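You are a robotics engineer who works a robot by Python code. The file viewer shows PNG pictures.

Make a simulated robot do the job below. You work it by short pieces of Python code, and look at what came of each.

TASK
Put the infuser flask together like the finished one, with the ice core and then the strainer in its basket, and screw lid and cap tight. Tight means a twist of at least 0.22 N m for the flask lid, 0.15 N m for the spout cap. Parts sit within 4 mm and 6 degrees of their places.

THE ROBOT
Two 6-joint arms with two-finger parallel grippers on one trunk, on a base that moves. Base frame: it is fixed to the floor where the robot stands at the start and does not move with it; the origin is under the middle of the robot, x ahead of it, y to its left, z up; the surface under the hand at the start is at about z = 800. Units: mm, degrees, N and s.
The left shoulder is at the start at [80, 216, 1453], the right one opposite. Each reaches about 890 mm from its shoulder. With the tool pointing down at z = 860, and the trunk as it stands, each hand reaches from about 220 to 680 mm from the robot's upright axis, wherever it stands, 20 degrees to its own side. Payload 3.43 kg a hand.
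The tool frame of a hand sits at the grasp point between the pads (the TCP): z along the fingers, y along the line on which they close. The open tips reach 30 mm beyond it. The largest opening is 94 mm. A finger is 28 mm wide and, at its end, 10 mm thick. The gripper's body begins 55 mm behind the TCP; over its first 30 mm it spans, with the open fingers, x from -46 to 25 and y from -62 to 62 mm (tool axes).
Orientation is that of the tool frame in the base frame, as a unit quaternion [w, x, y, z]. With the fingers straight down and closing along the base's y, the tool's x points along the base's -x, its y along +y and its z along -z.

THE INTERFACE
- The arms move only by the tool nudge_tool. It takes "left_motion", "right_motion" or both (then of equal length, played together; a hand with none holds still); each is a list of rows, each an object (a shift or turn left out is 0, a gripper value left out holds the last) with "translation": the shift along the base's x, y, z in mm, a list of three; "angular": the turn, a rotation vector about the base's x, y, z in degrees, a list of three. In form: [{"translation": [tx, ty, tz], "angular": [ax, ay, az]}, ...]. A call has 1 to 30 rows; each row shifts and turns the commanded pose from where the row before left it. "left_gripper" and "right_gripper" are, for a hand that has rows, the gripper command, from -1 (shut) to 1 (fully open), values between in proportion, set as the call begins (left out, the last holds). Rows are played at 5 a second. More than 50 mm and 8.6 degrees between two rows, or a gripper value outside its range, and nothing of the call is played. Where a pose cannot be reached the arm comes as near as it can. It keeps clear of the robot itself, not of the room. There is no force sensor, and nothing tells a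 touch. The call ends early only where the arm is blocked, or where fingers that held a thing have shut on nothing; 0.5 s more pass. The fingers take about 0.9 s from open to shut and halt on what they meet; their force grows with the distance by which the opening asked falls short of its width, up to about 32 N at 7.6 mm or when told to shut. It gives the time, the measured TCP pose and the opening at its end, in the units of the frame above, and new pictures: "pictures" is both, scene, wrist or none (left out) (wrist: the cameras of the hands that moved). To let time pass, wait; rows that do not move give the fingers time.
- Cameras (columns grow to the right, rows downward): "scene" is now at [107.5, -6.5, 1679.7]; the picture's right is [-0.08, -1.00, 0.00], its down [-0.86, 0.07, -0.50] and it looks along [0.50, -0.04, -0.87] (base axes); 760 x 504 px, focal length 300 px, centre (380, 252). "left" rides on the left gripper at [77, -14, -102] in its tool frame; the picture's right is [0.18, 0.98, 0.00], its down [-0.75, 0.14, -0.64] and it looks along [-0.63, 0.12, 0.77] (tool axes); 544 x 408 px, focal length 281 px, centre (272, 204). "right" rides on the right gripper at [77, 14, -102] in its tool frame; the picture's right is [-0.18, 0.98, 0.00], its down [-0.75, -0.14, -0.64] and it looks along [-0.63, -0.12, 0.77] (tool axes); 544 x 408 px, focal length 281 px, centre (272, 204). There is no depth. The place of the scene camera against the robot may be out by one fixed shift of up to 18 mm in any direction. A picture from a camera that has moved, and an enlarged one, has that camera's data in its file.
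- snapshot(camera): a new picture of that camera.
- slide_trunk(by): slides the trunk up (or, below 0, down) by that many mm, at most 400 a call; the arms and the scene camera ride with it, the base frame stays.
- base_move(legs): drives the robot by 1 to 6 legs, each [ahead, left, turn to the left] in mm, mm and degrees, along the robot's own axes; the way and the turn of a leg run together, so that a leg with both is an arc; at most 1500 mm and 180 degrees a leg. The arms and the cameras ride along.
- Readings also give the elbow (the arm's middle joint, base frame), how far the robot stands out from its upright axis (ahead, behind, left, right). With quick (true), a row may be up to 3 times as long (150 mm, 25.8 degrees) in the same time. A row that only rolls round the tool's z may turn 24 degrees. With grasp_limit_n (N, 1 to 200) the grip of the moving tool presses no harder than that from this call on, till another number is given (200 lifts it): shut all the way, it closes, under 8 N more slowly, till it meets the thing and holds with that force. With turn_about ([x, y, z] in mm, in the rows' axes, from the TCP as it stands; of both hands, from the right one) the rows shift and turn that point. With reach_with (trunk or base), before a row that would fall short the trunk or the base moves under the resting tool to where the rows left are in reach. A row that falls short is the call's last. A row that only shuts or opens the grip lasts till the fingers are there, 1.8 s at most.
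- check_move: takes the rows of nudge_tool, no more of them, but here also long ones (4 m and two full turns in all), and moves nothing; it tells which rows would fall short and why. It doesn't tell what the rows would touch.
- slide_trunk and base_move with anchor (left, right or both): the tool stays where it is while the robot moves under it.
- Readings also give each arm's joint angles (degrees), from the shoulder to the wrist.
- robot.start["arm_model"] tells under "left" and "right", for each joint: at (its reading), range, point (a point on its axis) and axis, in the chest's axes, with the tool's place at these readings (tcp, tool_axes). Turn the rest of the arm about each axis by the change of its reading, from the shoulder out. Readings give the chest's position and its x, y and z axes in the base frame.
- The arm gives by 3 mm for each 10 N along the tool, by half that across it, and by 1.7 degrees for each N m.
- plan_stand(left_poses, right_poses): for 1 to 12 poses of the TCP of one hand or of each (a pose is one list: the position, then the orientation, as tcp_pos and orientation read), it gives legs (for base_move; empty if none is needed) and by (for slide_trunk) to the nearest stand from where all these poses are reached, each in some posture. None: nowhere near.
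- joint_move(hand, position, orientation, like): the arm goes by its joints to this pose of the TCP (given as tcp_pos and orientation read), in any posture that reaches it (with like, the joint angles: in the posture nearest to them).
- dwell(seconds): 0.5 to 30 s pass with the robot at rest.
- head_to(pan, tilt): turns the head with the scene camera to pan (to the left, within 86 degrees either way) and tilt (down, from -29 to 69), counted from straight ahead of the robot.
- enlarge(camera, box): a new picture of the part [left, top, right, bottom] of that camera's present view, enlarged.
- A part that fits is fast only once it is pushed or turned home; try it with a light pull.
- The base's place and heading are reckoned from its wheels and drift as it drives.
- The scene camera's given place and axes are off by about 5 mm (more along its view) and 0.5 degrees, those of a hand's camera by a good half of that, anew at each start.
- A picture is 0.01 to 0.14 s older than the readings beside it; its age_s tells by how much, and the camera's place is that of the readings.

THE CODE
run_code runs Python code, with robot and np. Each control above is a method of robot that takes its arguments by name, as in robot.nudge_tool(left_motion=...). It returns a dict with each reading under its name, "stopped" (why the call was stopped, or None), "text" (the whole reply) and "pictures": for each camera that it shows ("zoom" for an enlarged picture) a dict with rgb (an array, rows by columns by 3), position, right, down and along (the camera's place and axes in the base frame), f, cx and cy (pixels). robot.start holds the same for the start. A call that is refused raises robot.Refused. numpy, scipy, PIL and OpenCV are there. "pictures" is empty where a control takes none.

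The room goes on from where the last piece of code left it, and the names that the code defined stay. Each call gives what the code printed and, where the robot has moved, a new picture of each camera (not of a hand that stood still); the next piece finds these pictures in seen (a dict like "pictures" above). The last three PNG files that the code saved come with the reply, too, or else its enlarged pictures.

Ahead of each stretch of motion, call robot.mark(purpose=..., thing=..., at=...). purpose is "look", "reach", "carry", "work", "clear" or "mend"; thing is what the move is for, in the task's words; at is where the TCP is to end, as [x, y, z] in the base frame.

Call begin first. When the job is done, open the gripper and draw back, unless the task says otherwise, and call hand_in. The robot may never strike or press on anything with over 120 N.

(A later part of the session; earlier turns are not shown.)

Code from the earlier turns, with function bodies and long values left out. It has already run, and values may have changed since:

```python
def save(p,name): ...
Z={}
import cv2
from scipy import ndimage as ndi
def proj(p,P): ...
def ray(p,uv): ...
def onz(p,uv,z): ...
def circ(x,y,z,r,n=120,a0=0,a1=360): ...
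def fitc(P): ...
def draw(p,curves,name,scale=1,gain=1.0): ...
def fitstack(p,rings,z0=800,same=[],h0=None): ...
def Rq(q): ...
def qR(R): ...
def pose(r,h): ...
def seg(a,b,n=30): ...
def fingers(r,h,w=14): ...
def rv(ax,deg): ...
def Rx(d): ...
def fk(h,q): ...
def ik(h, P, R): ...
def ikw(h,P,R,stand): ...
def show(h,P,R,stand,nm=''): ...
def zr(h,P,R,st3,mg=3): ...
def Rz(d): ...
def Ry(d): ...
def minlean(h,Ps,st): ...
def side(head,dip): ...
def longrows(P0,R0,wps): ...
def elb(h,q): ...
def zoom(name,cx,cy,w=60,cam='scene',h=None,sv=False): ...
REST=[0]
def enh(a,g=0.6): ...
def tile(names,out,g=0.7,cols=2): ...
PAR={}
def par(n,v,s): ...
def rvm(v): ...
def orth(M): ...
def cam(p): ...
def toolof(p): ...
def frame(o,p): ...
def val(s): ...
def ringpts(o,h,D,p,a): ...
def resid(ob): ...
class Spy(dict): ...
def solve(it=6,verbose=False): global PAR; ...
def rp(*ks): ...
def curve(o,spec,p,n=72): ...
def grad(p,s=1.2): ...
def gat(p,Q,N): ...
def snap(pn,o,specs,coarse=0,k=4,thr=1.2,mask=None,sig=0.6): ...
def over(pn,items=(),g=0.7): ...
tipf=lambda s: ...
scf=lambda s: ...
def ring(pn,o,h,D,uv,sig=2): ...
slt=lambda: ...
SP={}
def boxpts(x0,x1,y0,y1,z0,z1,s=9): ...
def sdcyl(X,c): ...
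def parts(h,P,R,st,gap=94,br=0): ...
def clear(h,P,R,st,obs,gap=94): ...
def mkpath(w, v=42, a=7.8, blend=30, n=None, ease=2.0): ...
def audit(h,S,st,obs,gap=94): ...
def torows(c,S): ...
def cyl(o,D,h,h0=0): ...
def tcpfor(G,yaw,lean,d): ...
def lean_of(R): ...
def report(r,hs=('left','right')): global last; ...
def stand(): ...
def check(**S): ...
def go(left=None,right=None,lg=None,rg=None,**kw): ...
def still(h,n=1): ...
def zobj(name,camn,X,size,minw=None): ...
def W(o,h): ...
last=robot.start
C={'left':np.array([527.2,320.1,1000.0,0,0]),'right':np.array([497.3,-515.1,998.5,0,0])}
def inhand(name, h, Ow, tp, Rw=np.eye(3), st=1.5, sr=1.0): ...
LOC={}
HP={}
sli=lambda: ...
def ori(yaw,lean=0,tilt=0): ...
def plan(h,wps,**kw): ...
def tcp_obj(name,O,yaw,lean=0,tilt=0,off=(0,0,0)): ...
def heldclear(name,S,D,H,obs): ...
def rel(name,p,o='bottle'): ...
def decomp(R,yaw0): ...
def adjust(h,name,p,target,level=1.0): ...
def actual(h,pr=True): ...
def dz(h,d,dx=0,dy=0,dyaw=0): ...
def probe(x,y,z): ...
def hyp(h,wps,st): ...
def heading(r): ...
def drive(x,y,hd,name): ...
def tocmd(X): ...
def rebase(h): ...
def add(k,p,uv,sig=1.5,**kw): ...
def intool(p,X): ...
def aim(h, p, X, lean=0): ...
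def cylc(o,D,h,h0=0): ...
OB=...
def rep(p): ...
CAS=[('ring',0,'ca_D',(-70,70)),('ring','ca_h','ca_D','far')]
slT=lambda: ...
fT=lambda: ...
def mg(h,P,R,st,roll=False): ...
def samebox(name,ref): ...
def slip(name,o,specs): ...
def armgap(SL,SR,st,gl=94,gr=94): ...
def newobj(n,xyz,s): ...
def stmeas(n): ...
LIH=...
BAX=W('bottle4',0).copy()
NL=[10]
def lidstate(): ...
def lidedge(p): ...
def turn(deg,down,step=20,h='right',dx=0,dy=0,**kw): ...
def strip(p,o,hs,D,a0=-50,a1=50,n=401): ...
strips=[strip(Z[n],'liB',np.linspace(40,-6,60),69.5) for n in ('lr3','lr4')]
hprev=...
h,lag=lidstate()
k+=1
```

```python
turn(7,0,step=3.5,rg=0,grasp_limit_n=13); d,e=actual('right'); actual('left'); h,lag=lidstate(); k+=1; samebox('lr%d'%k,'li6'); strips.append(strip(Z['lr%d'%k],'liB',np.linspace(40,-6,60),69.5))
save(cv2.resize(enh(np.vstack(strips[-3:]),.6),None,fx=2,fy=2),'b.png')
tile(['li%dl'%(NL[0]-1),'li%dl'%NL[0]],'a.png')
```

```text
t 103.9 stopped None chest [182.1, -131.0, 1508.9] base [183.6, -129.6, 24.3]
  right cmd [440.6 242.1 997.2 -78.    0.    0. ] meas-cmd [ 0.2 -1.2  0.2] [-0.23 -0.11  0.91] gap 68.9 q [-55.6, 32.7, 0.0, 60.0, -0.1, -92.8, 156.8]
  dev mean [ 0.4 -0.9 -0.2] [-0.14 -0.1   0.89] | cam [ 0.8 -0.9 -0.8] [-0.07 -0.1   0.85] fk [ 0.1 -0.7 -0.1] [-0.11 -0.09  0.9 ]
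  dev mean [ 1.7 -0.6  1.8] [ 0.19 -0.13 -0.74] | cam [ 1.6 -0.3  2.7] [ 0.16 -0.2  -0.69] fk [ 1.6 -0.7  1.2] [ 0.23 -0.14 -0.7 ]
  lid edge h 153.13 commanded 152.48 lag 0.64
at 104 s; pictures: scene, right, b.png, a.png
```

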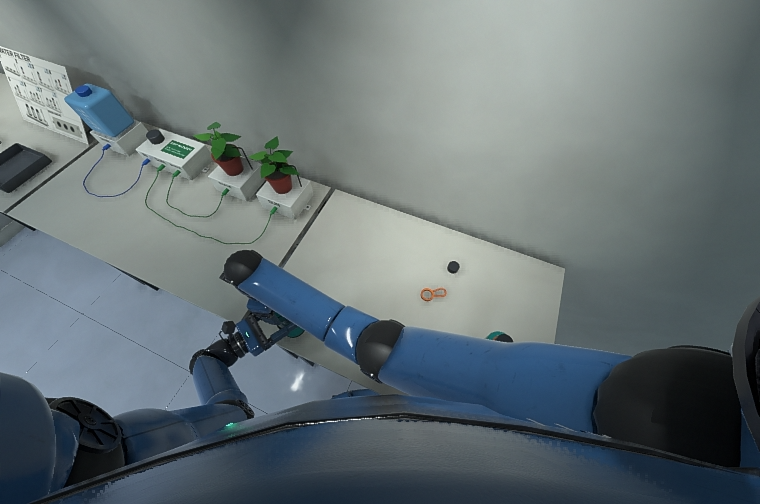

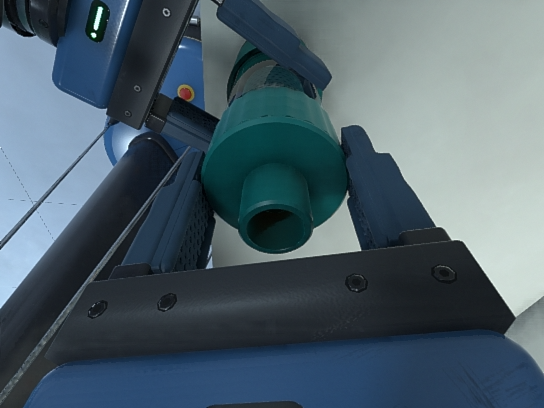

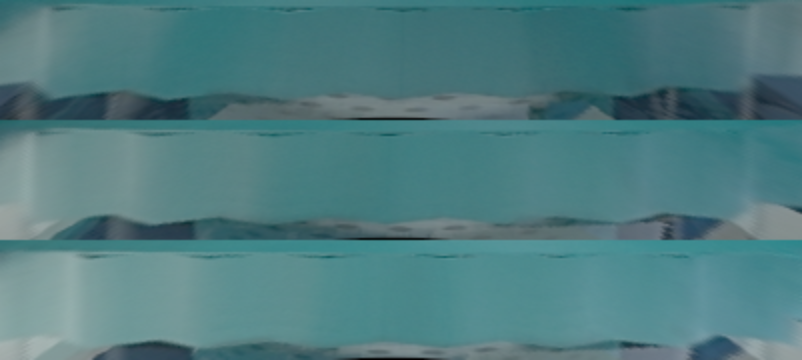

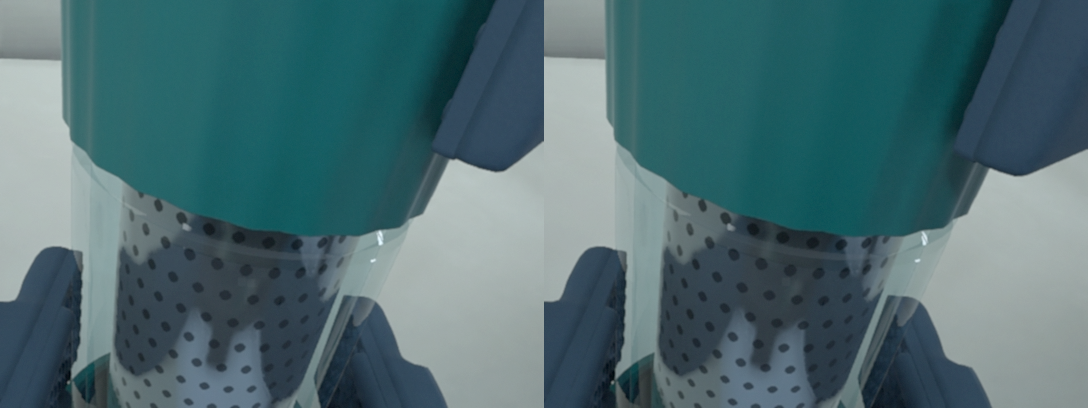

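```python
def handle(pn,o,h):
    p=Z[pn]; im=p['rgb'].astype(int); m=(im[...,0]>im[...,2]+60)&(im[...,0]>im[...,1]+30); v,u=np.nonzero(m); X=onz(cam(p),np.c_[u+.5,v+.5],val('zt')+h)-W(o,h); r=np.hypot(X[:,0],X[:,1]); k=r>38
    a=np.degrees(np.arctan2(X[k,1],X[k,0])); mid=(np.percentile(a,1)+np.percentile(a,99))/2; print(pn,'handle heading %.1f length %.1f'%(mid,np.percentile(r,99.8))); return mid
hl=handle('P_l','loop',4.8); handle('A_l','loop',4.8); hf=(handle('fin','fin',194.5)+handle('A_fin','fin',194.5))/2
robot.mark(purpose='clear',thing='flask lid',at=[float(v) for v in dz('right',68)[:3]])
go(right=np.array([dz('right',0,0,0,.5),dz('right',0,0,0,.8)]),rg=82,grasp_limit_n=200)
OB['lid']=cylc('bottle4',71,190,153); OB['spout']=cylc('bottle4',29,218)
G=tocmd(W('loop',31.5))+[0,1,1.5]
S=plan('right',[dz('right',72,0,0,15),(600,-20,1020,70,0),(G[0],G[1],905,hl+178,0),(G[0],G[1],G[2]+24,hl+180,0)],blend=[25,90,35],a=8.5); audit('right',S,stand(),OB,82); armgap([C['left']]*6,S[:6],stand(),66,82)
t=robot.check_move(right_motion=torows(C['right'],S[:30]))['text']; print(t)
if last['right_finger_gap']>78 and len(S)<=30 and t.startswith('every'):
    robot.mark(purpose='reach',thing='carry loop',at=[float(v) for v in G])
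    go(right=S); actual('right'); actual('left')
    zobj('lo5','right',W('loop',5),100); HP[('right',REST[0])]=Z['lo5']; zobj('b20s','scene',W('bottle4',170),180)
    newobj('lk',list(PAR['bottle4'])+[153.3],[1.5,1.5,1])
    tile([over('lo5',[('loop',SP['loop'])]),over('b20s',[('lk',LIH)])],'a.png')
```

```text
P_l handle heading -60.8 length 64.6
A_l handle heading -60.8 length 64.7
fin handle heading -93.5 length 65.8
A_fin handle heading -94.3 length 65.5
t 104.8 stopped None chest [182.2, -130.6, 1508.9] base [183.6, -129.6, 24.3]
  right cmd [440.6 242.1 997.2 -77.2   0.    0. ] meas-cmd [ 0.  -1.8 -0.1] [-0.23 -0.11  0.11] gap 82.5 q [-55.6, 32.5, 0.0, 60.3, -0.2, -92.9, 156.8]
right rows 26 joint margin 3.7 at 13 {'bottle': (32, 'fing', 1), 'fin': (53, 'fore', 26), 'neck': (14, 'fing', 1), 'collar': (16, 'fing', 1), 'knob': (33, 'fing', 1), 'lid': (5, 'fing', 1), 'spout': (26, 'fing', 2), 'table': (27, 'fing', 26)} q end [ -3.   6.   0.  75.  -0. -81. -92.]
  arm gap (52, 'cam', 'fing', 1)
every row is in reach
t 110.4 stopped None chest [182.2, -130.6, 1508.9] base [183.6, -129.6, 24.3]
  right cmd [ 681.7 -119.4  858.5  119.2    0.     0. ] meas-cmd [ 4.   0.9 -0.8] [0.17 0.3  0.14] gap 82.5 q [-3.2, 6.6, 0.0, 73.7, 0.3, -80.5, -92.0]
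  dev mean [ 2.4  0.4 -0.6] [0.14 0.29 0.09] | cam [ 0.8 -1.2 -1. ] [0.1  0.27 0.1 ] fk [ 2.4  1.5 -0.2] [0.15 0.31 0.05]
  dev mean [ 2.5 -0.7  1.7] [ 0.1  -0.06  0.06] | cam [ 2.7 -1.8  2.7] [ 0.11 -0.02  0.08] fk [2.1 0.4 1.4] [ 0.18 -0.04  0.07]
at 110 s; pictures: scene, right, a.png
```

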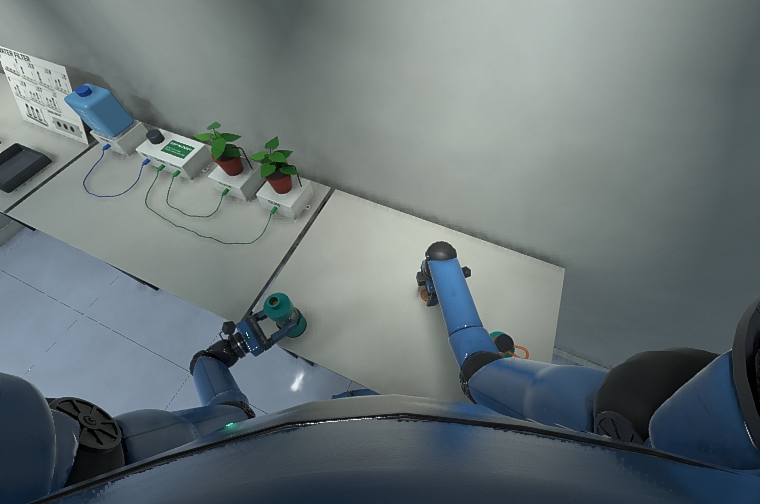

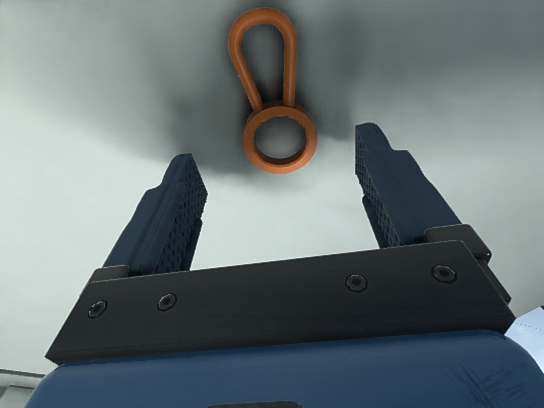

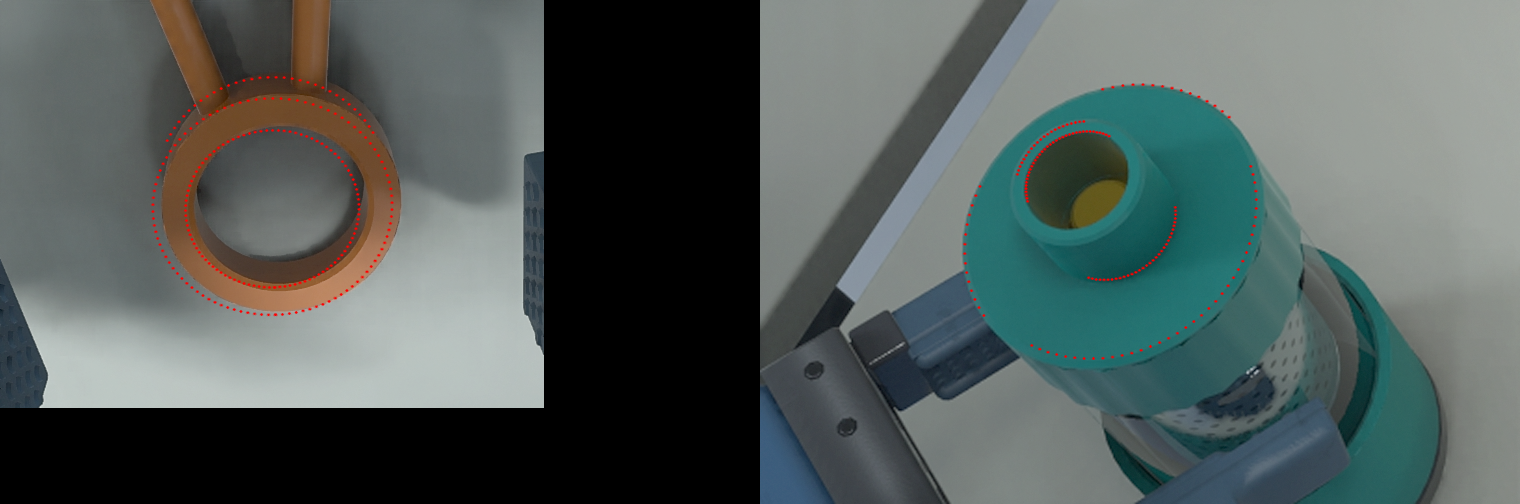

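```python
par('lo_d2',32.5,1); par('lo_ih',8.7,.7); par('lo_id',30.5,.7)
LOH=[('ring','lo_h','lo_D',(60,300)),('ring','lo_h','lo_d2',(110,250)),('ring','lo_ih','lo_id',(-70,70))]
print(snap('lo5','loop',LOH,coarse=14,k=4,thr=.8),snap('b20s','lk',LIH,coarse=4,k=3,thr=.8)); solve(4); snap('lo5','loop',LOH,k=3,thr=.8); solve(3); rp('lo_h','lo_D','lo_d2','lo_id','lk','li_sD'); print(intool(Z['lo5'],W('loop',0)))
T=aim('right',Z['lo5'],W('loop',31.7)); T[3:]=C['right'][3:]; T[:2]=C['right'][:2]+.75*(T[:2]-C['right'][:2]); print(T-C['right'])
go(right=plan('right',[T+[0,0,11,0,0,0],T],v=9,ease=1,blend=6),rg=56); actual('right')
zobj('lo6','right',W('loop',5),90); HP[('right',REST[0])]=Z['lo6']
LOH2=[('ring','lo_h','lo_D',(125,235)),LOH[1],LOH[2]]
print(snap('lo6','loop',LOH2,coarse=14,k=3,thr=.8)); solve(4); x=intool(Z['lo6'],W('loop',0)); print(x)
if abs(x[0])<2.5 and abs(x[1])<2.5 and 30<x[2]<33.5:
    go(right=still('right'),rg=0); actual('right')
samebox('lo7','lo6'); inhand('loA','right',W('loop',0),Z['lo7'],Rz(119),st=2,sr=.4); print(snap('lo7','loA',LOH2,coarse=14,k=3,thr=.8)); solve(4); print(LOC['loA']())
tile([over('lo5'),over('lo6'),over('lo7')],'a.png')
```

```text
[ 8. -2.] [-2.  2.]
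  res fin ring fin fi_lh li_D 1.6
  res neck ring bottle bo_h bo_nd 1.69
  res fin ring fin fi_lh li_D 1.57
lo_h [9.59] +- [0.12]
lo_D [42.9] +- [0.1]
lo_d2 [33.45] +- [0.23]
lo_id [31.08] +- [0.3]
lk [444.55 239.47 154.13] +- [0.57 0.69 0.85]
li_sD [28.08] +- [0.13]
[ 0.98534368  3.22244136 56.60238109]
[ -1.94481984  -1.75071195 -24.89515499   0.           0.           0.        ]
t 111.5 stopped None chest [182.2, -130.8, 1508.9] base [183.6, -129.6, 24.3]
  right cmd [ 679.7 -121.2  833.6  119.2    0.     0. ] meas-cmd [ 1.9 -1.3  0.2] [0.02 0.26 0.14] gap 55.8 q [-2.9, 7.4, 0.0, 67.9, 0.2, -75.5, -92.3]
  dev mean [ 1.6 -1.4 -0.9] [0.07 0.26 0.08] | cam [ 1.1 -2.  -2.5] [0.12 0.25 0.05] fk [ 1.8 -0.8 -0.5] [0.07 0.26 0.05]
[ 3. -5.]
  res fin ring fin fi_lh li_D 1.59
[-0.91364496 -0.43745444 31.5219201 ]
t 112.8 stopped None chest [182.1, -130.9, 1508.9] base [183.6, -129.6, 24.3]
  right cmd [ 679.7 -121.2  833.6  119.2    0.     0. ] meas-cmd [ 1.9 -1.   0. ] [ 0.04 -0.16  0.04] gap 41.9 q [-2.9, 7.0, 0.0, 68.6, 0.1, -75.3, -92.3]
  dev mean [ 1.6 -2.   0. ] [ 0.17 -0.17  0.03] | cam [ 1.1 -3.8 -0.5] [ 0.26 -0.14 -0.03] fk [ 1.8 -1.2  0.5] [ 0.21 -0.23  0.08]
[ 5. -9.]
  res fin ring fin fi_lh li_D 1.59
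(array([-0.88449427, -0.08414611, 32.19351627]), array([[-0.99999454,  0.00330266,  0.00007309],
       [ 0.00330227,  0.99998313, -0.00477778],
       [-0.00008887, -0.00477751, -0.99998858]]))
at 113 s; pictures: scene, right, a.png
```

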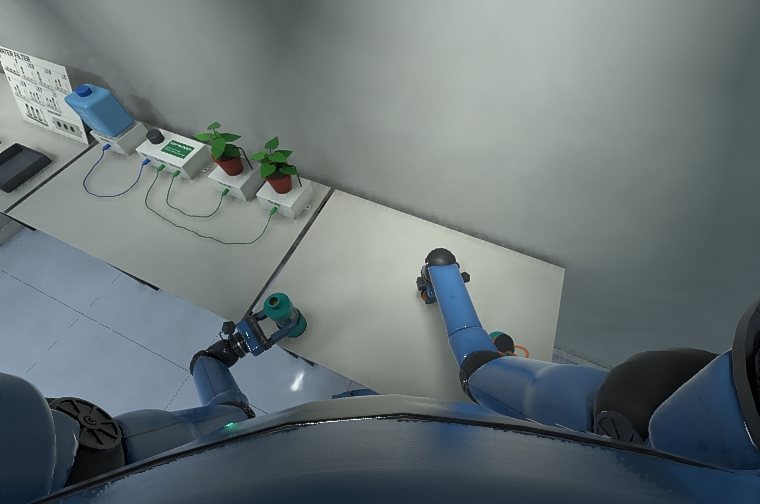

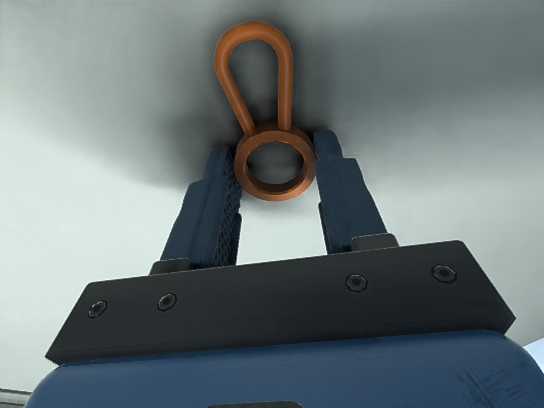

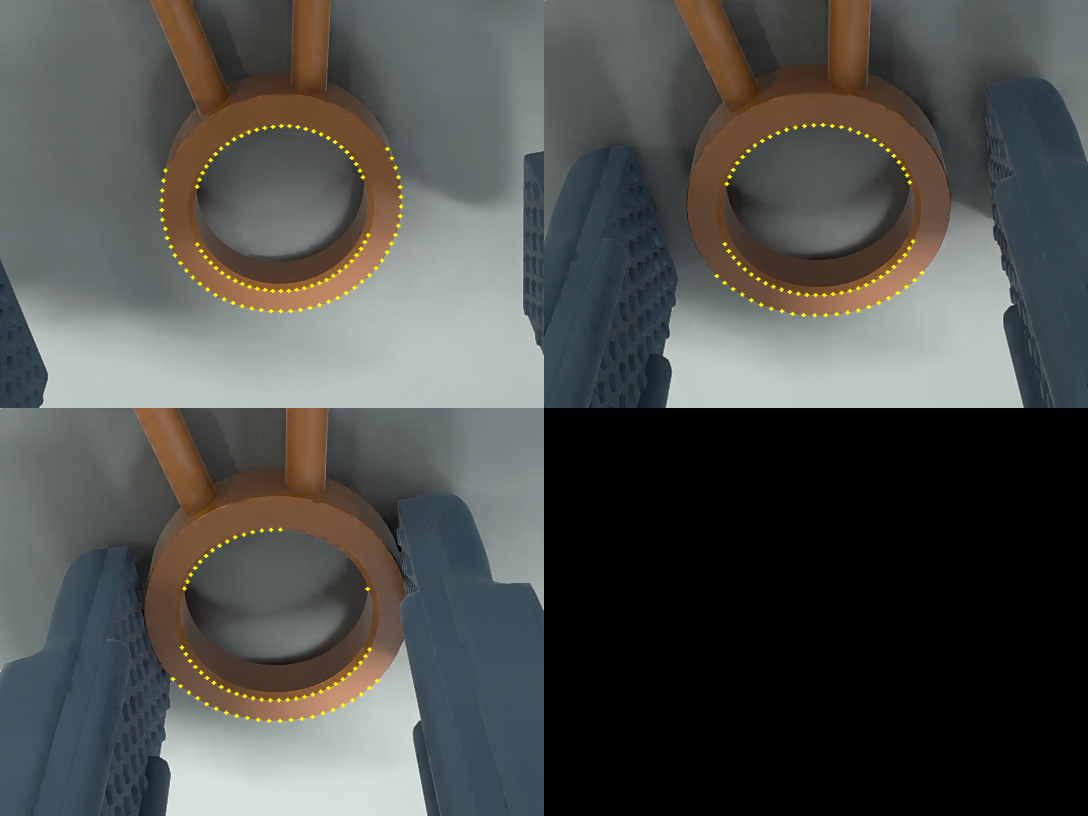

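```python
T=tcp_obj('loA',tocmd(W('lk',225)),hf+180.3,0,0,off=np.array([0.8,-1.2,-.8]))
S=plan('right',[dz('right',75,-8,22),(490,190,T[2]+12,90,0),T+[0,0,10,0,0,0],T],blend=[50,40,8]); audit('right',S,stand(),OB,42); heldclear('loA',S,43,10,OB)
t=robot.check_move(right_motion=torows(C['right'],S))['text']; print(t)
if t.startswith('every'):
    robot.mark(purpose='carry',thing='carry loop',at=[float(v) for v in T[:3]-[0,0,35]])
    go(right=S); actual('right')
    zobj('lo8','right',W('lk',205),125); HP[('right',REST[0])]=Z['lo8']; slip('lo8','loA',LOH2); zobj('lo8s','scene',W('lk',205),150)
    tile([over('lo8',[('lk',LIH)]),'lo8',over('lo8s',[('lk',LIH),('loA',LOH)])],'a.png')
```

```text
right rows 15 joint margin 5.4 at 12 {'fin': (52, 'fore', 1), 'neck': (57, 'fing', 15), 'collar': (41, 'fing', 15), 'knob': (31, 'fing', 15), 'lid': (38, 'fing', 15), 'spout': (11, 'fing', 15), 'table': (16, 'fing', 1)} q end [ -55.   33.    0.   71.   -0. -104.   -7.]
  held clear {'bottle': 78, 'bbase': 153, 'fin': 186, 'finloop': 285, 'cap': 100, 'neck': 55, 'collar': 39, 'knob': 26, 'lid': 36, 'spout': 8}
every row is in reach
t 116.3 stopped None chest [182.5, -131.0, 1508.9] base [183.6, -129.7, 24.3]
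  right cmd [ 440.2  242.  1059.4   86.4    0.     0. ] meas-cmd [ 0.3 -1.7  1. ] [0.01 0.16 0.01] gap 41.9 q [-55.7, 32.9, 0.0, 71.0, 0.1, -104.0, -6.6]
  dev mean [-0.8 -1.8  0.7] [-0.03  0.09 -0.01] | cam [-1.6 -2.4  0.5] [-0.01 -0.02 -0.04] fk [-1.  -1.2  0.8] [-0.08  0.13 -0.01]
  slip px [0. 0.] [0.   0.25 0.5 ]
at 116 s; pictures: scene, right, a.png
```

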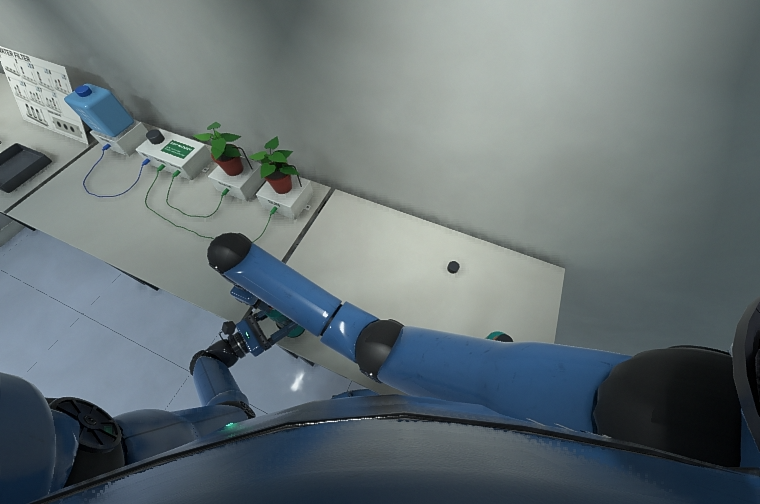

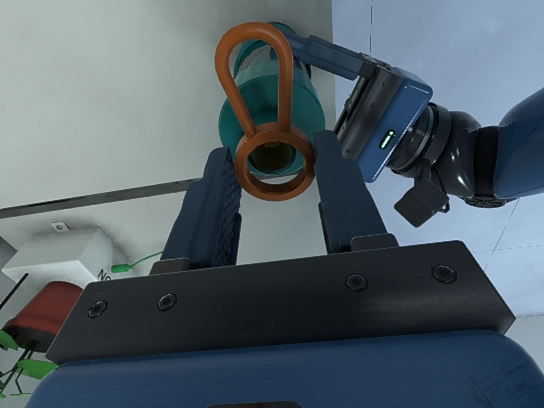

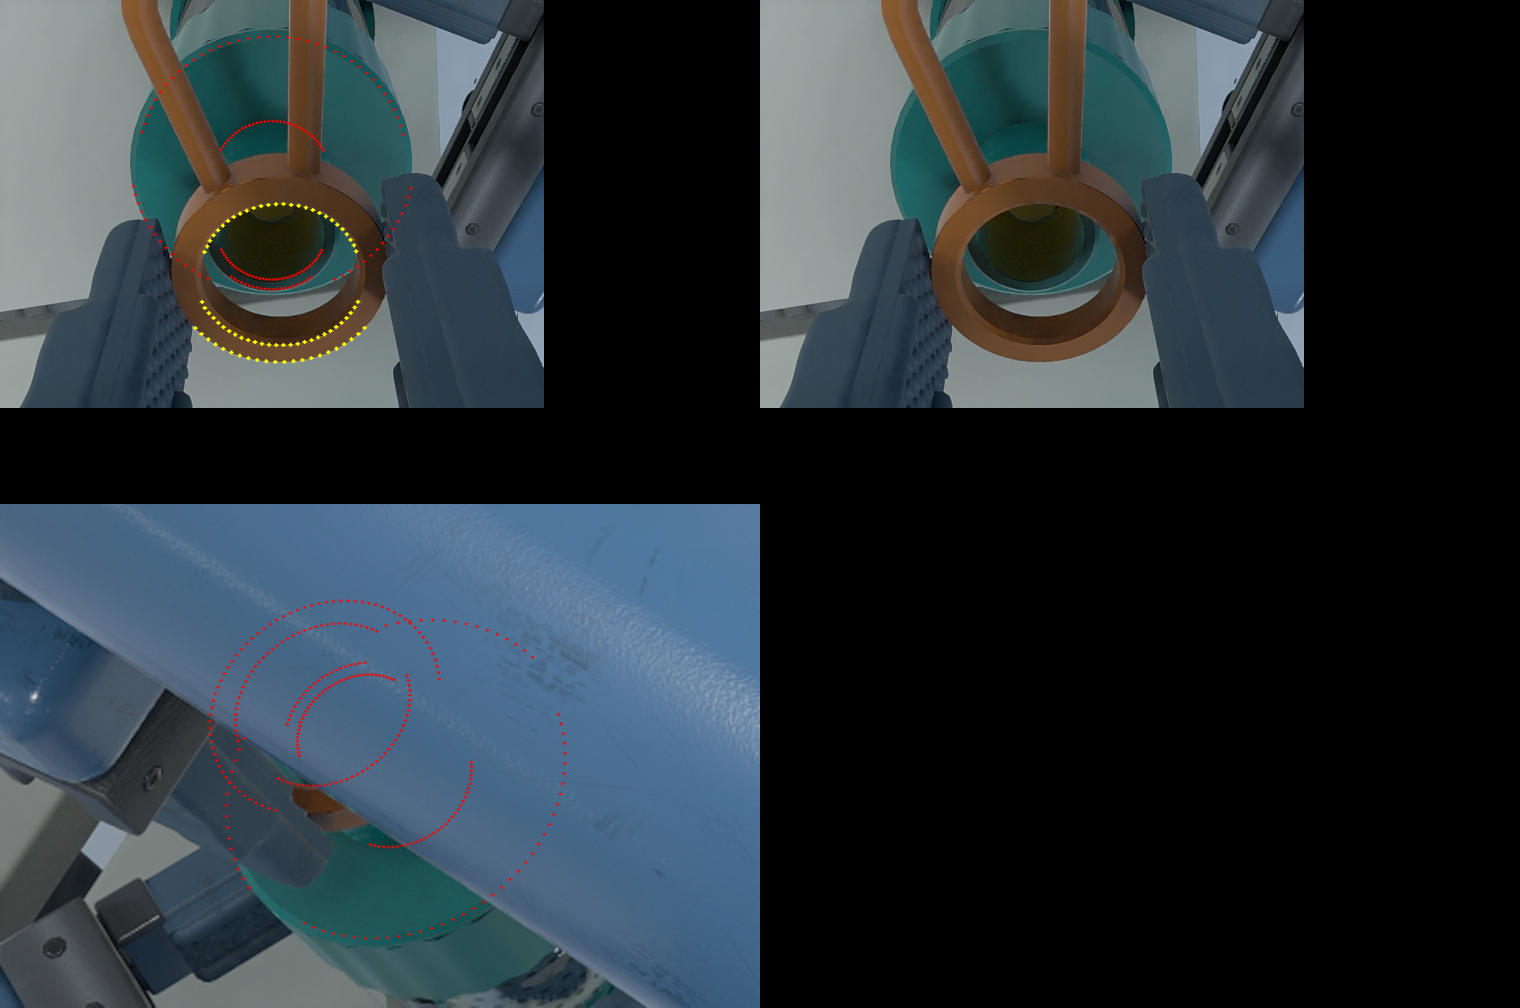

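```python
def notorange(pn):
    im=Z[pn]['rgb'].astype(int); m=ndi.binary_dilation((im[...,0]>im[...,1]+12),iterations=5); return lambda u,v:not m[min(407,max(0,int(v))),min(543,max(0,int(u)))]
LK2=[('ring','li_h','li_D',(62,88)),('ring','li_h','li_D',(-88,-62)),('ring','li_t','li_tD',(-60,60)),LIH[4]]
print(snap('lo8','lk',LK2,coarse=4,k=3,thr=.7,mask=notorange('lo8'))); solve(4); d,t=rel('loA',Z['lo8'],'lk'); ims=[over('lo8')]
ax,ay=-.7*d[0],-.7*d[1]
go(right=np.array([dz('right',-2,ax,ay),dz('right',-4.5,ax,ay),dz('right',219.5-d[2],ax,ay)])); actual('right')
samebox('lo9','lo8'); slip('lo9','loA',LOH2); print(snap('lo9','lk',LK2,coarse=8,k=3,thr=.7,mask=notorange('lo9'))); solve(4); d,t=rel('loA',Z['lo9'],'lk'); ims.append(over('lo9'))
if np.hypot(*d[:2])<1.5:
    ax,ay=-.5*d[0],-.5*d[1]
    go(right=np.array([dz('right',-2,ax,ay),dz('right',-5,ax,ay),dz('right',-8,ax,ay)])); actual('right')
    samebox('lo10','lo8'); s=slip('lo10','loA',LOH2[:1]); print(snap('lo10','lk',LK2,coarse=8,k=3,thr=.7,mask=notorange('lo10'))); solve(4); d,t=rel('loA',Z['lo10'],'lk'); ims.append(over('lo10'))
    if d[2]<213.5 and s<1.5:
        seat=PAR['lk'][2]+val('li_t'); print('seat',seat); D=d[2]-seat
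        robot.mark(purpose='work',thing='carry loop',at=[float(v) for v in dz('right',-D)[:3]])
        go(right=np.array([dz('right',-4),dz('right',-10),dz('right',-16),dz('right',-D+1),dz('right',-D-1.5),dz('right',-D-3.5)])); actual('right')
        zobj('lo11','right',W('lk',195),125); HP[('right',REST[0])]=Z['lo11']; print(snap('lo11','lk',LK2[2:],coarse=8,k=3,thr=.7,mask=notorange('lo11'))); solve(4); d,t=rel('loA',Z['lo11'],'lk'); ims.append(over('lo11',[('loA',LOH)]))
tile(ims,'a.png')
```

```text
[-1.  2.]
  res fin ring fin fi_lh li_D 1.62
loA origin - axis [ -2.18  -0.64 227.01] tilt xy deg [0.2  0.05]
t 117.1 stopped None chest [182.1, -130.6, 1508.9] base [183.6, -129.6, 24.3]
  right cmd [ 441.7  242.4 1051.9   86.4    0.     0. ] meas-cmd [ 0.7  0.6 -0.1] [-0.07  0.25  0.01] gap 41.9 q [-55.4, 33.2, 0.0, 69.0, 0.0, -102.3, -6.9]
  dev mean [-0.3 -0.  -0.2] [-0.06  0.13 -0.02] | cam [-2.4 -1.2 -0.6] [-0.01  0.12 -0.04] fk [0.8 0.6 0. ] [-0.11  0.01 -0.03]
  slip px [0. 0.] [0.   0.25 0.25]
[ 8. -1.]
  res fin ring fin fi_lh li_D 1.64
loA origin - axis [  0.28   0.99 218.58] tilt xy deg [0.24 0.05]
t 118.0 stopped None chest [182.1, -130.6, 1508.9] base [183.6, -129.6, 24.3]
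  right cmd [ 441.6  241.9 1043.9   86.4    0.     0. ] meas-cmd [ 0.9 -0.9  0.1] [-0.07  0.25  0.01] gap 41.9 q [-55.4, 32.9, 0.0, 68.1, 0.0, -101.0, -7.0]
  dev mean [ 0.4 -1.  -0.1] [-0.04  0.1   0.  ] | cam [-0.4 -2.6 -0.6] [-0.03  0.06 -0.07] fk [0.8 0.5 0.1] [-0.01 -0.    0.07]
  slip px [ 0. -2.] [0.05]
[ 0. -3.]
  res fin ring fin fi_lh li_D 1.65
loA origin - axis [  0.76   0.05 210.47] tilt xy deg [0.2  0.06]
seat 190.68980402513574
t 119.5 stopped None chest [181.0, -131.5, 1509.1] base [183.6, -129.6, 24.3]
  right cmd [ 441.6  241.9 1020.6   86.4    0.     0. ] meas-cmd [1.5 0.2 3.9] [0.01 0.16 0.09] gap 41.9 q [-55.3, 32.8, 0.0, 64.8, 0.1, -97.6, -7.0]
  dev mean [ 0.3 -0.6  3.9] [0.01 0.13 0.01] | cam [-1.1 -2.   3.4] [-0.02  0.16 -0.06] fk [0.5 0.1 4.5] [ 0.04  0.08 -0.02]
[5. 0.]
  res fin ring fin fi_lh li_D 1.65
loA origin - axis [  0.88  -0.18 191.49] tilt xy deg [0.28 0.07]
at 119 s; pictures: scene, right, a.png
```

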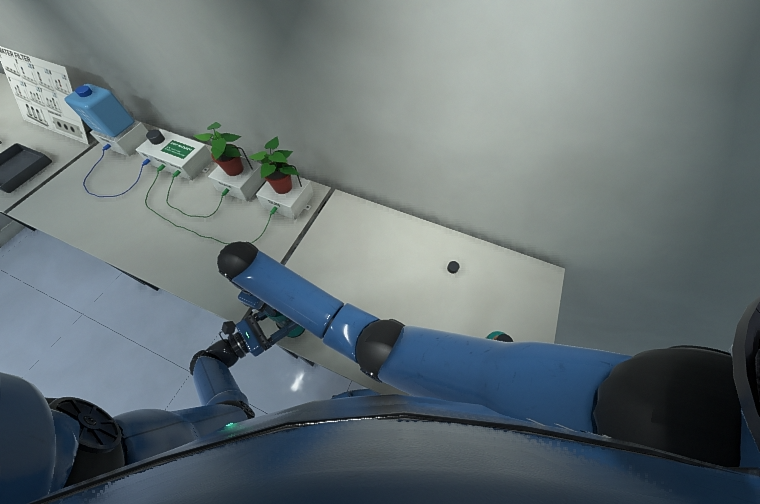

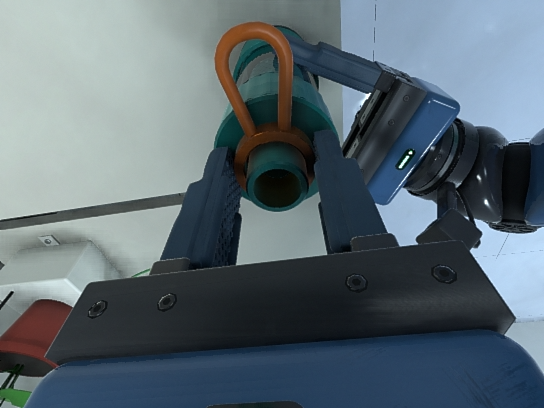

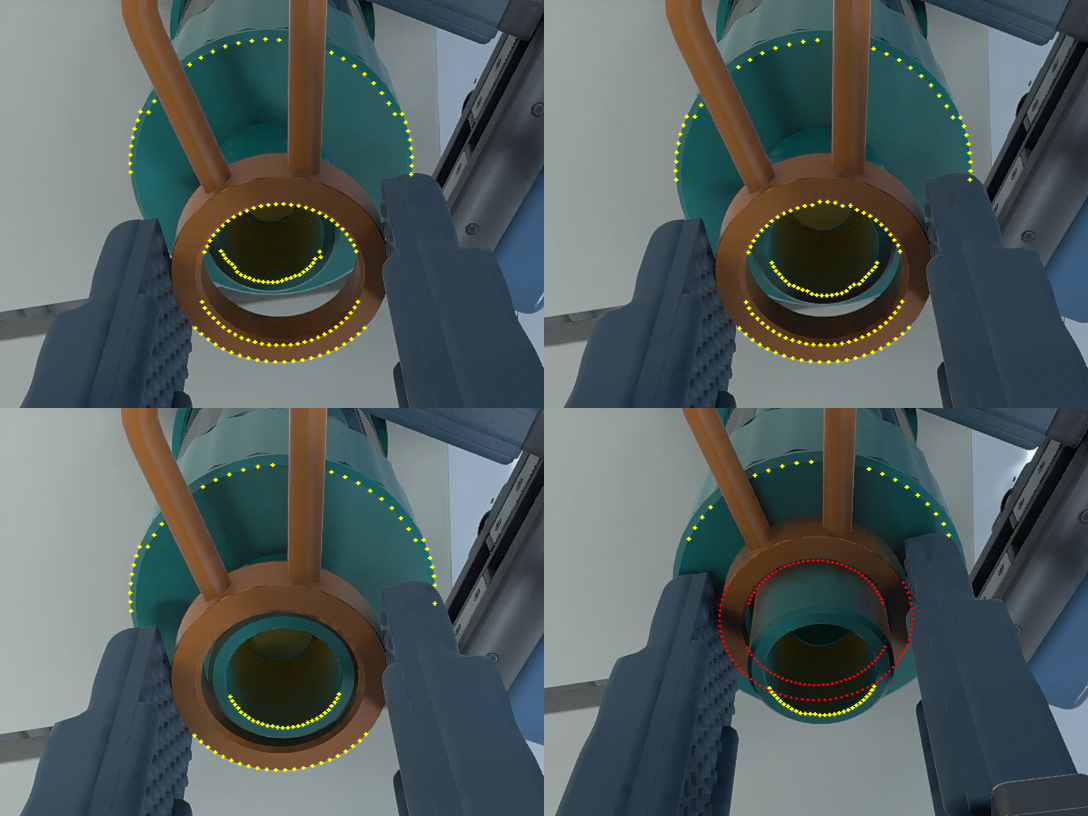

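```python
robot.mark(purpose='clear',thing='carry loop',at=[float(v) for v in dz('right',45)[:3]])
go(right=np.array([dz('right',2),dz('right',3.5),dz('right',4)]),rg=58)
OB['loop']=cylc('lk',43,201,190)
G=tocmd(W('cap',35))+[-1,.5,1]
S=plan('right',[dz('right',48),(G[0]-30,G[1]+36,930,170,0),(G[0],G[1],G[2]+48,178,0),(G[0],G[1],G[2]+28,178,0)],blend=[22,60,20]); audit('right',S,stand(),OB,58)
t=robot.check_move(right_motion=torows(C['right'],np.vstack([S,S[-1]-[0,0,30,0,0,0]])))['text']; print(t)
if last['right_finger_gap']>54 and t.startswith('every'):
    robot.mark(purpose='reach',thing='spout cap',at=[float(v) for v in G])
    go(right=S); actual('right')
    zobj('ca5','right',W('cap',10),90); HP[('right',REST[0])]=Z['ca5']; zobj('b21s','scene',W('bottle4',185),200)
    par('ca_t',21.6,1); par('ca_tD',36.3,1.5)
    CAH=[('ring','ca_h','ca_D',(95,265)),('ring','ca_t','ca_tD',(-70,70))]
    print(snap('ca5','cap',CAH[:1],coarse=24,k=3,thr=.8)); solve(4); print(snap('ca5','cap',CAH,k=5,thr=.6)); solve(4); rp('ca_h','ca_D','ca_t','ca_tD'); print(intool(Z['ca5'],W('cap',0)))
    newobj('lpk',list(PAR['lk'][:2])+[190.7],[1.5,1.5,1.5]); print(snap('b21s','lpk',[('ring','lo_h','lo_D',(-120,-10)),('ring',0,'lo_D',(-75,-10))],coarse=5,k=3)); handle('b21s','lk',195.5)
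    tile([over('ca5',[('cap',CAS)]),over('b21s',[('lk',LIH)]),'ca5'],'a.png')
```

```text
t 120.3 stopped None chest [181.3, -131.0, 1508.9] base [183.6, -129.6, 24.3]
  right cmd [ 441.6  241.9 1024.6   86.4    0.     0. ] meas-cmd [ 1.6 -0.3 -0.1] [-0.07  0.25  0.09] gap 58.0 q [-55.3, 32.7, 0.0, 65.1, 0.1, -97.8, -7.0]
right rows 18 joint margin 7.6 at 4 {'bottle': (59, 'fing', 1), 'cap': (13, 'fing', 18), 'neck': (36, 'fing', 1), 'collar': (20, 'fing', 1), 'knob': (22, 'fing', 1), 'lid': (17, 'fing', 1), 'spout': (12, 'fing', 3), 'loop': (9, 'fing', 1), 'table': (34, 'fing', 18)} q end [  10.   24.    0.   50.   -0.  -74. -164.]
every row is in reach
t 124.9 stopped None chest [182.2, -131.5, 1509.0] base [183.6, -129.6, 24.3]
  right cmd [ 805.7 -178.1  865.4  178.     0.     0. ] meas-cmd [ 0.8 -2.5 -0.1] [ 0.11 -0.   -0.06] gap 58.0 q [10.1, 24.2, 0.0, 49.9, 0.1, -74.1, -164.0]
  dev mean [ 0.5 -2.8  0.2] [ 0.1   0.   -0.05] | cam [ 0.4 -3.9  0.1] [ 0.1  -0.01 -0.06] fk [ 0.4 -2.1  0.7] [ 0.07  0.02 -0.03]
[6. 4.]
  res fin ring fin fi_lh li_D 1.65
[0. 0.]
  res fin ring fin fi_lh li_D 1.65
ca_h [20.55] +- [0.28]
ca_D [38.75] +- [0.15]
ca_t [21.47] +- [0.51]
ca_tD [36.92] +- [0.37]
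[-0.62007038 -1.00075336 64.19617579]
[-1. -5.]
b21s handle heading -91.6 length 64.4
at 125 s; pictures: scene, right, a.png
```

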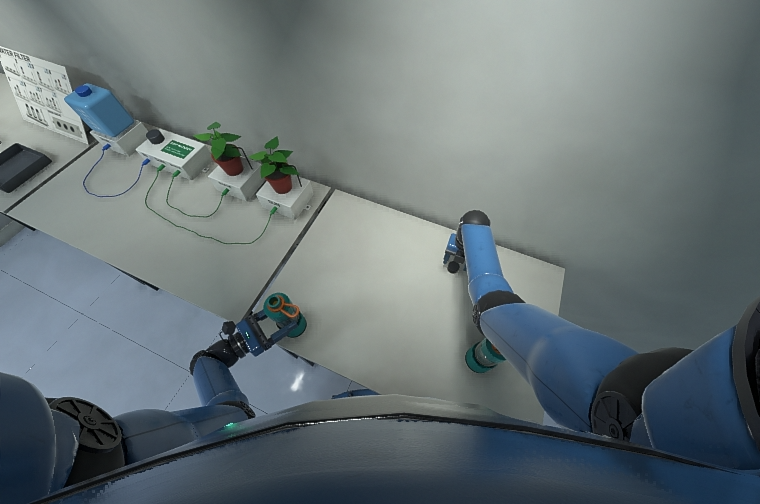

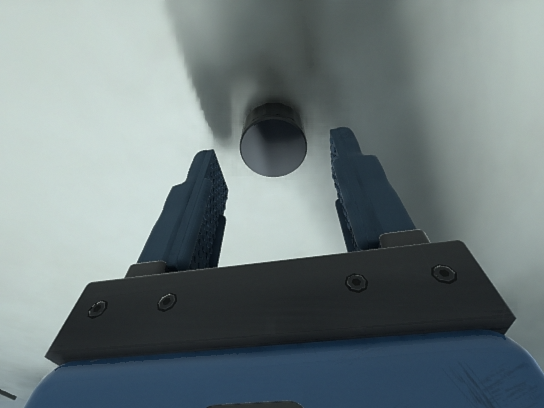

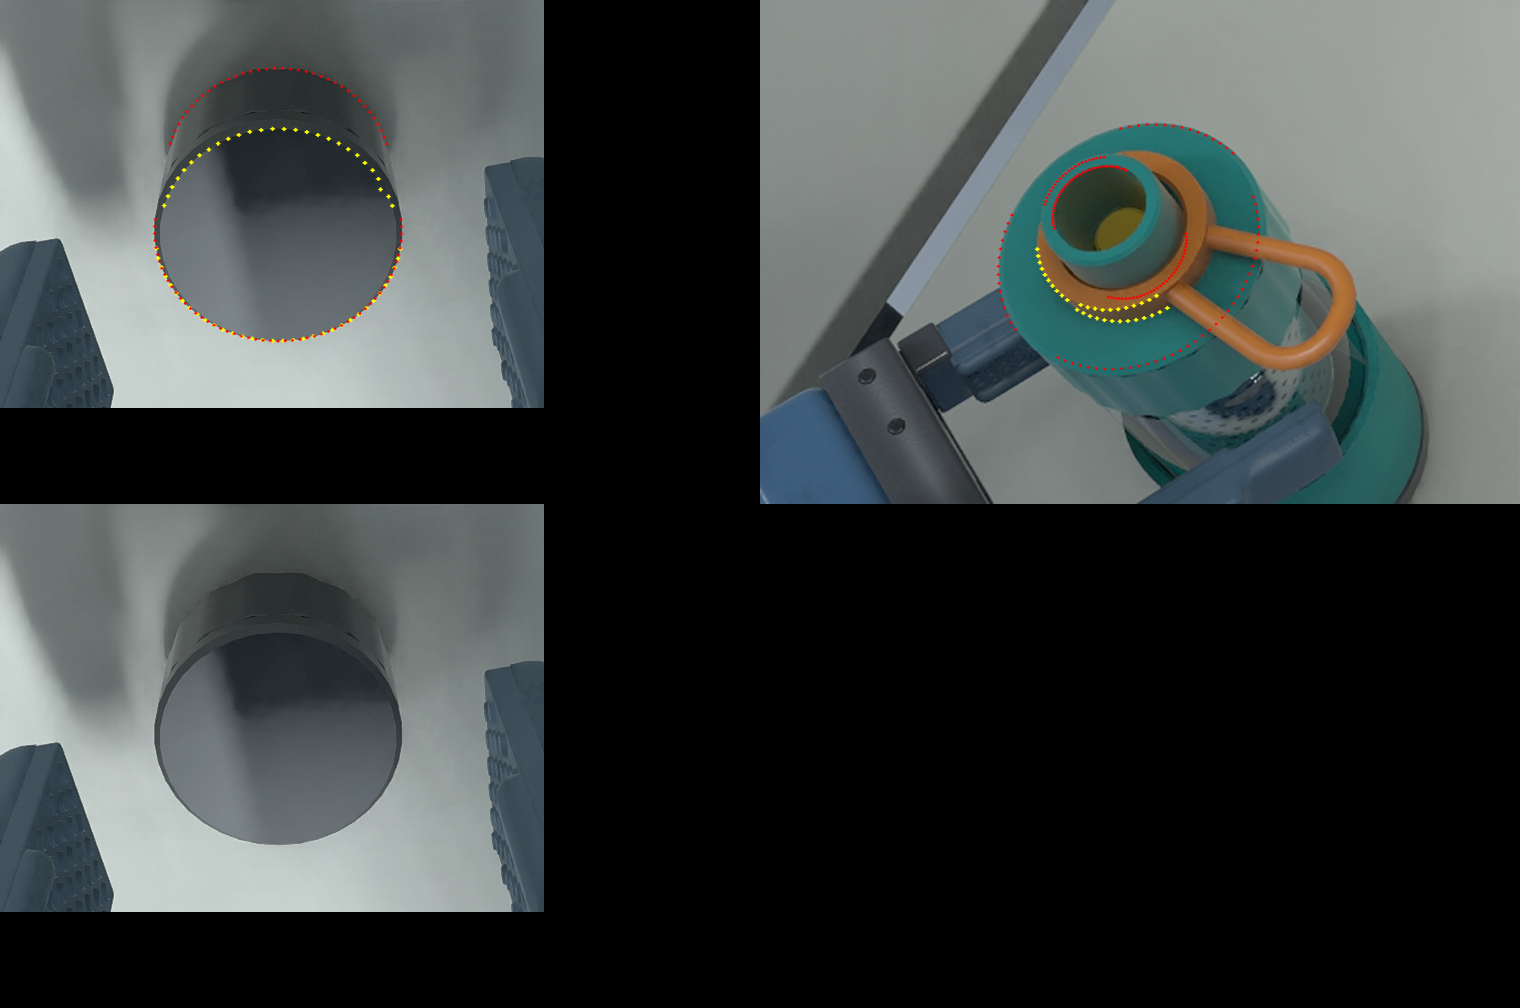

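```python
newobj('lk2',PAR['lk'],[1,1,.15]); snap('b21s','lk2',[LIH[0],LIH[1],LIH[3],LIH[4]],coarse=3,k=3,thr=.8)
T=aim('right',Z['ca5'],W('cap',34.7)); T[3:]=C['right'][3:]; T[:2]=C['right'][:2]+.6*(T[:2]-C['right'][:2]); print(T-C['right'])
go(right=plan('right',[T+[0,0,14,0,0,0],T],v=10,ease=1,blend=6),rg=52); actual('right')
zobj('ca6','right',W('cap',10),85); HP[('right',REST[0])]=Z['ca6']
CAH2=[('ring','ca_h','ca_D',(120,240)),CAH[1]]
print(snap('ca6','cap',CAH2,coarse=14,k=3,thr=.7)); solve(4); x=intool(Z['ca6'],W('cap',0)); print(x); rp('lpk','lk2')
if abs(x[0])<3 and abs(x[1])<3 and 33<x[2]<37:
    dr=ori(*C['right'][3:])@np.array([x[0]*.5 if abs(x[0])>.9 else 0,0,0])
    go(right=np.array([dz('right',0,dr[0],dr[1])]*(3 if abs(x[0])>.9 else 1)),rg=0); actual('right')
samebox('ca7','ca6'); inhand('caA','right',W('cap',0),Z['ca7'],Rz(178),st=2,sr=.4); print(snap('ca7','caA',CAH2,coarse=14,k=3,thr=.7)); solve(4); print(LOC['caA']())
tile([over('ca6'),over('ca7')],'a.png')
```

```text
[ -0.3342129    0.67046992 -29.49482855   0.           0.           0.        ]
t 126.1 stopped None chest [182.2, -131.5, 1509.0] base [183.6, -129.6, 24.3]
  right cmd [ 805.4 -177.4  835.9  178.     0.     0. ] meas-cmd [ 2.2 -1.7  1.1] [ 0.12  0.11 -0.06] gap 51.7 q [10.0, 28.7, 0.0, 36.3, 0.1, -65.0, -163.9]
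  dev mean [ 2.  -2.1  0.2] [ 0.09  0.06 -0.08] | cam [ 2.2 -2.8 -0.9] [ 0.1   0.03 -0.14] fk [ 1.6 -1.7  0.4] [ 0.07  0.02 -0.04]
[-1. -3.]
  res fin ring fin fi_lh li_D 1.64
[-1.18709371 -0.1668964  34.35174241]
lpk [445.48 240.01 190.99] +- [0.52 0.74 1.35]
lk2 [444.62 239.79 153.65] +- [0.47 0.52 0.15]
t 127.3 stopped None chest [181.9, -131.6, 1509.0] base [183.6, -129.7, 24.3]
  right cmd [ 804.8 -177.4  835.9  178.     0.     0. ] meas-cmd [ 2.6 -0.9 -0.2] [ 0.    0.11 -0.06] gap 37.4 q [10.0, 28.5, 0.0, 36.7, 0.0, -65.3, -163.8]
  dev mean [ 2.  -2.2  0.1] [-0.01  0.1  -0.08] | cam [ 2.  -3.3 -0.2] [ 0.01  0.11 -0.07] fk [ 1.3 -2.3  0.7] [-0.04  0.08 -0.1 ]
[ 3. -2.]
  res fin ring fin fi_lh li_D 1.64
(array([-0.50374281, -0.05834735, 34.87496876]), array([[-0.99997008,  0.00729727, -0.0025668 ],
       [ 0.00729621,  0.99997329,  0.00042363],
       [ 0.00256983,  0.00040489, -0.99999662]]))
at 127 s; pictures: scene, right, a.png
```

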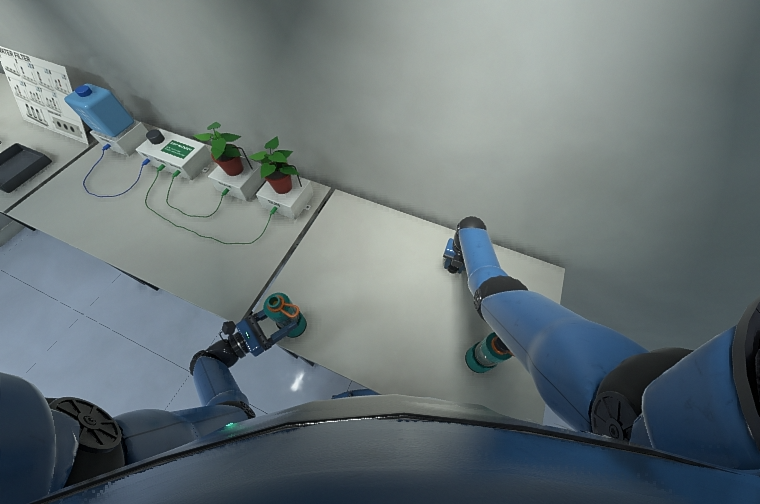

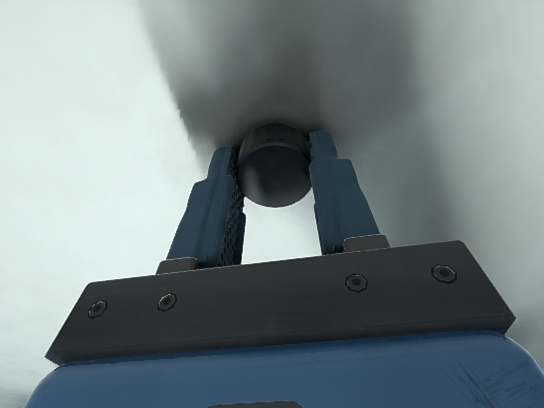

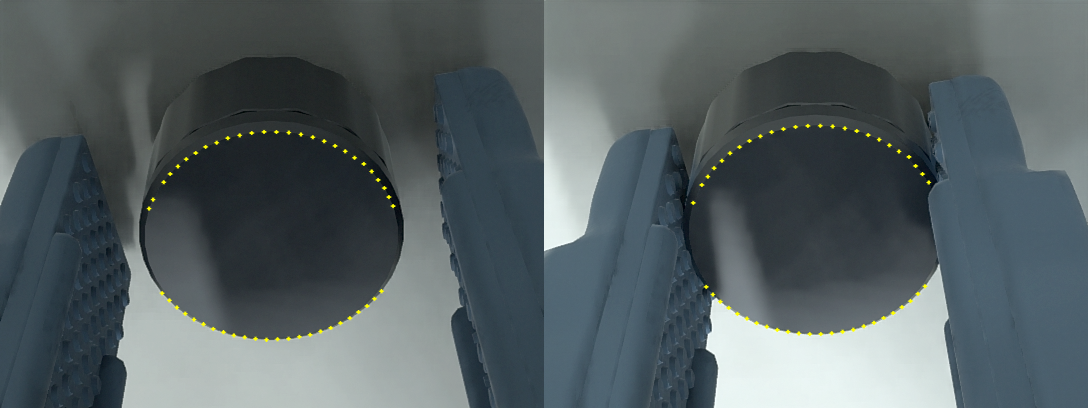

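```python
OB.pop('cap')
T=tcp_obj('caA',tocmd(W('lk2',225)),246,0,0,off=np.array([0.2,-1.5,.3]))
S=plan('right',[dz('right',70,-12,20,3),(500,200,T[2]+12,239,0),T+[0,0,10,0,0,0],T],blend=[50,40,8]); audit('right',S,stand(),OB,38); heldclear('caA',S,39,22,OB)
t=robot.check_move(right_motion=torows(C['right'],S))['text']; print(t)
if t.startswith('every'):
    robot.mark(purpose='carry',thing='spout cap',at=[float(v) for v in T[:3]-[0,0,19]])
    go(right=S); actual('right')
    zobj('ca8','right',W('lk2',208),125); HP[('right',REST[0])]=Z['ca8']; slip('ca8','caA',CAH2); zobj('ca8s','scene',W('lk2',205),150)
    tile([over('ca8',[('lk2',LK2),('lpk',LOH)]),'ca8',over('ca8s',[('lk2',LIH),('caA',CAS)])],'a.png')
```

```text
right rows 18 joint margin 5.7 at 16 {'neck': (59, 'fing', 18), 'collar': (43, 'fing', 18), 'knob': (31, 'fing', 18), 'lid': (40, 'fing', 18), 'spout': (12, 'fing', 18), 'loop': (29, 'fing', 18), 'table': (18, 'fing', 1)} q end [ -55.   33.    0.   70.   -0. -104. -166.]
  held clear {'bottle': 77, 'bbase': 152, 'fin': 242, 'finloop': 306, 'neck': 54, 'collar': 38, 'knob': 25, 'lid': 35, 'spout': 7, 'loop': 24}
every row is in reach
t 131.5 stopped None chest [182.1, -131.6, 1509.0] base [183.6, -129.7, 24.3]
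  right cmd [ 441.3  244.  1061.1  246.     0.     0. ] meas-cmd [ 1.1  0.  -0.8] [-0.1  -0.06 -0.24] gap 37.4 q [-55.6, 33.8, 0.0, 69.6, -0.2, -103.4, -166.1]
  dev mean [ 0.6  0.3 -0.8] [-0.07 -0.15 -0.33] | cam [ 0.   0.  -1.7] [-0.08 -0.2  -0.48] fk [0.5 1.  0.1] [-0.04 -0.19 -0.25]
  slip px [ 0. -1.] [0.93 0.26]
at 132 s; pictures: scene, right, a.png
```

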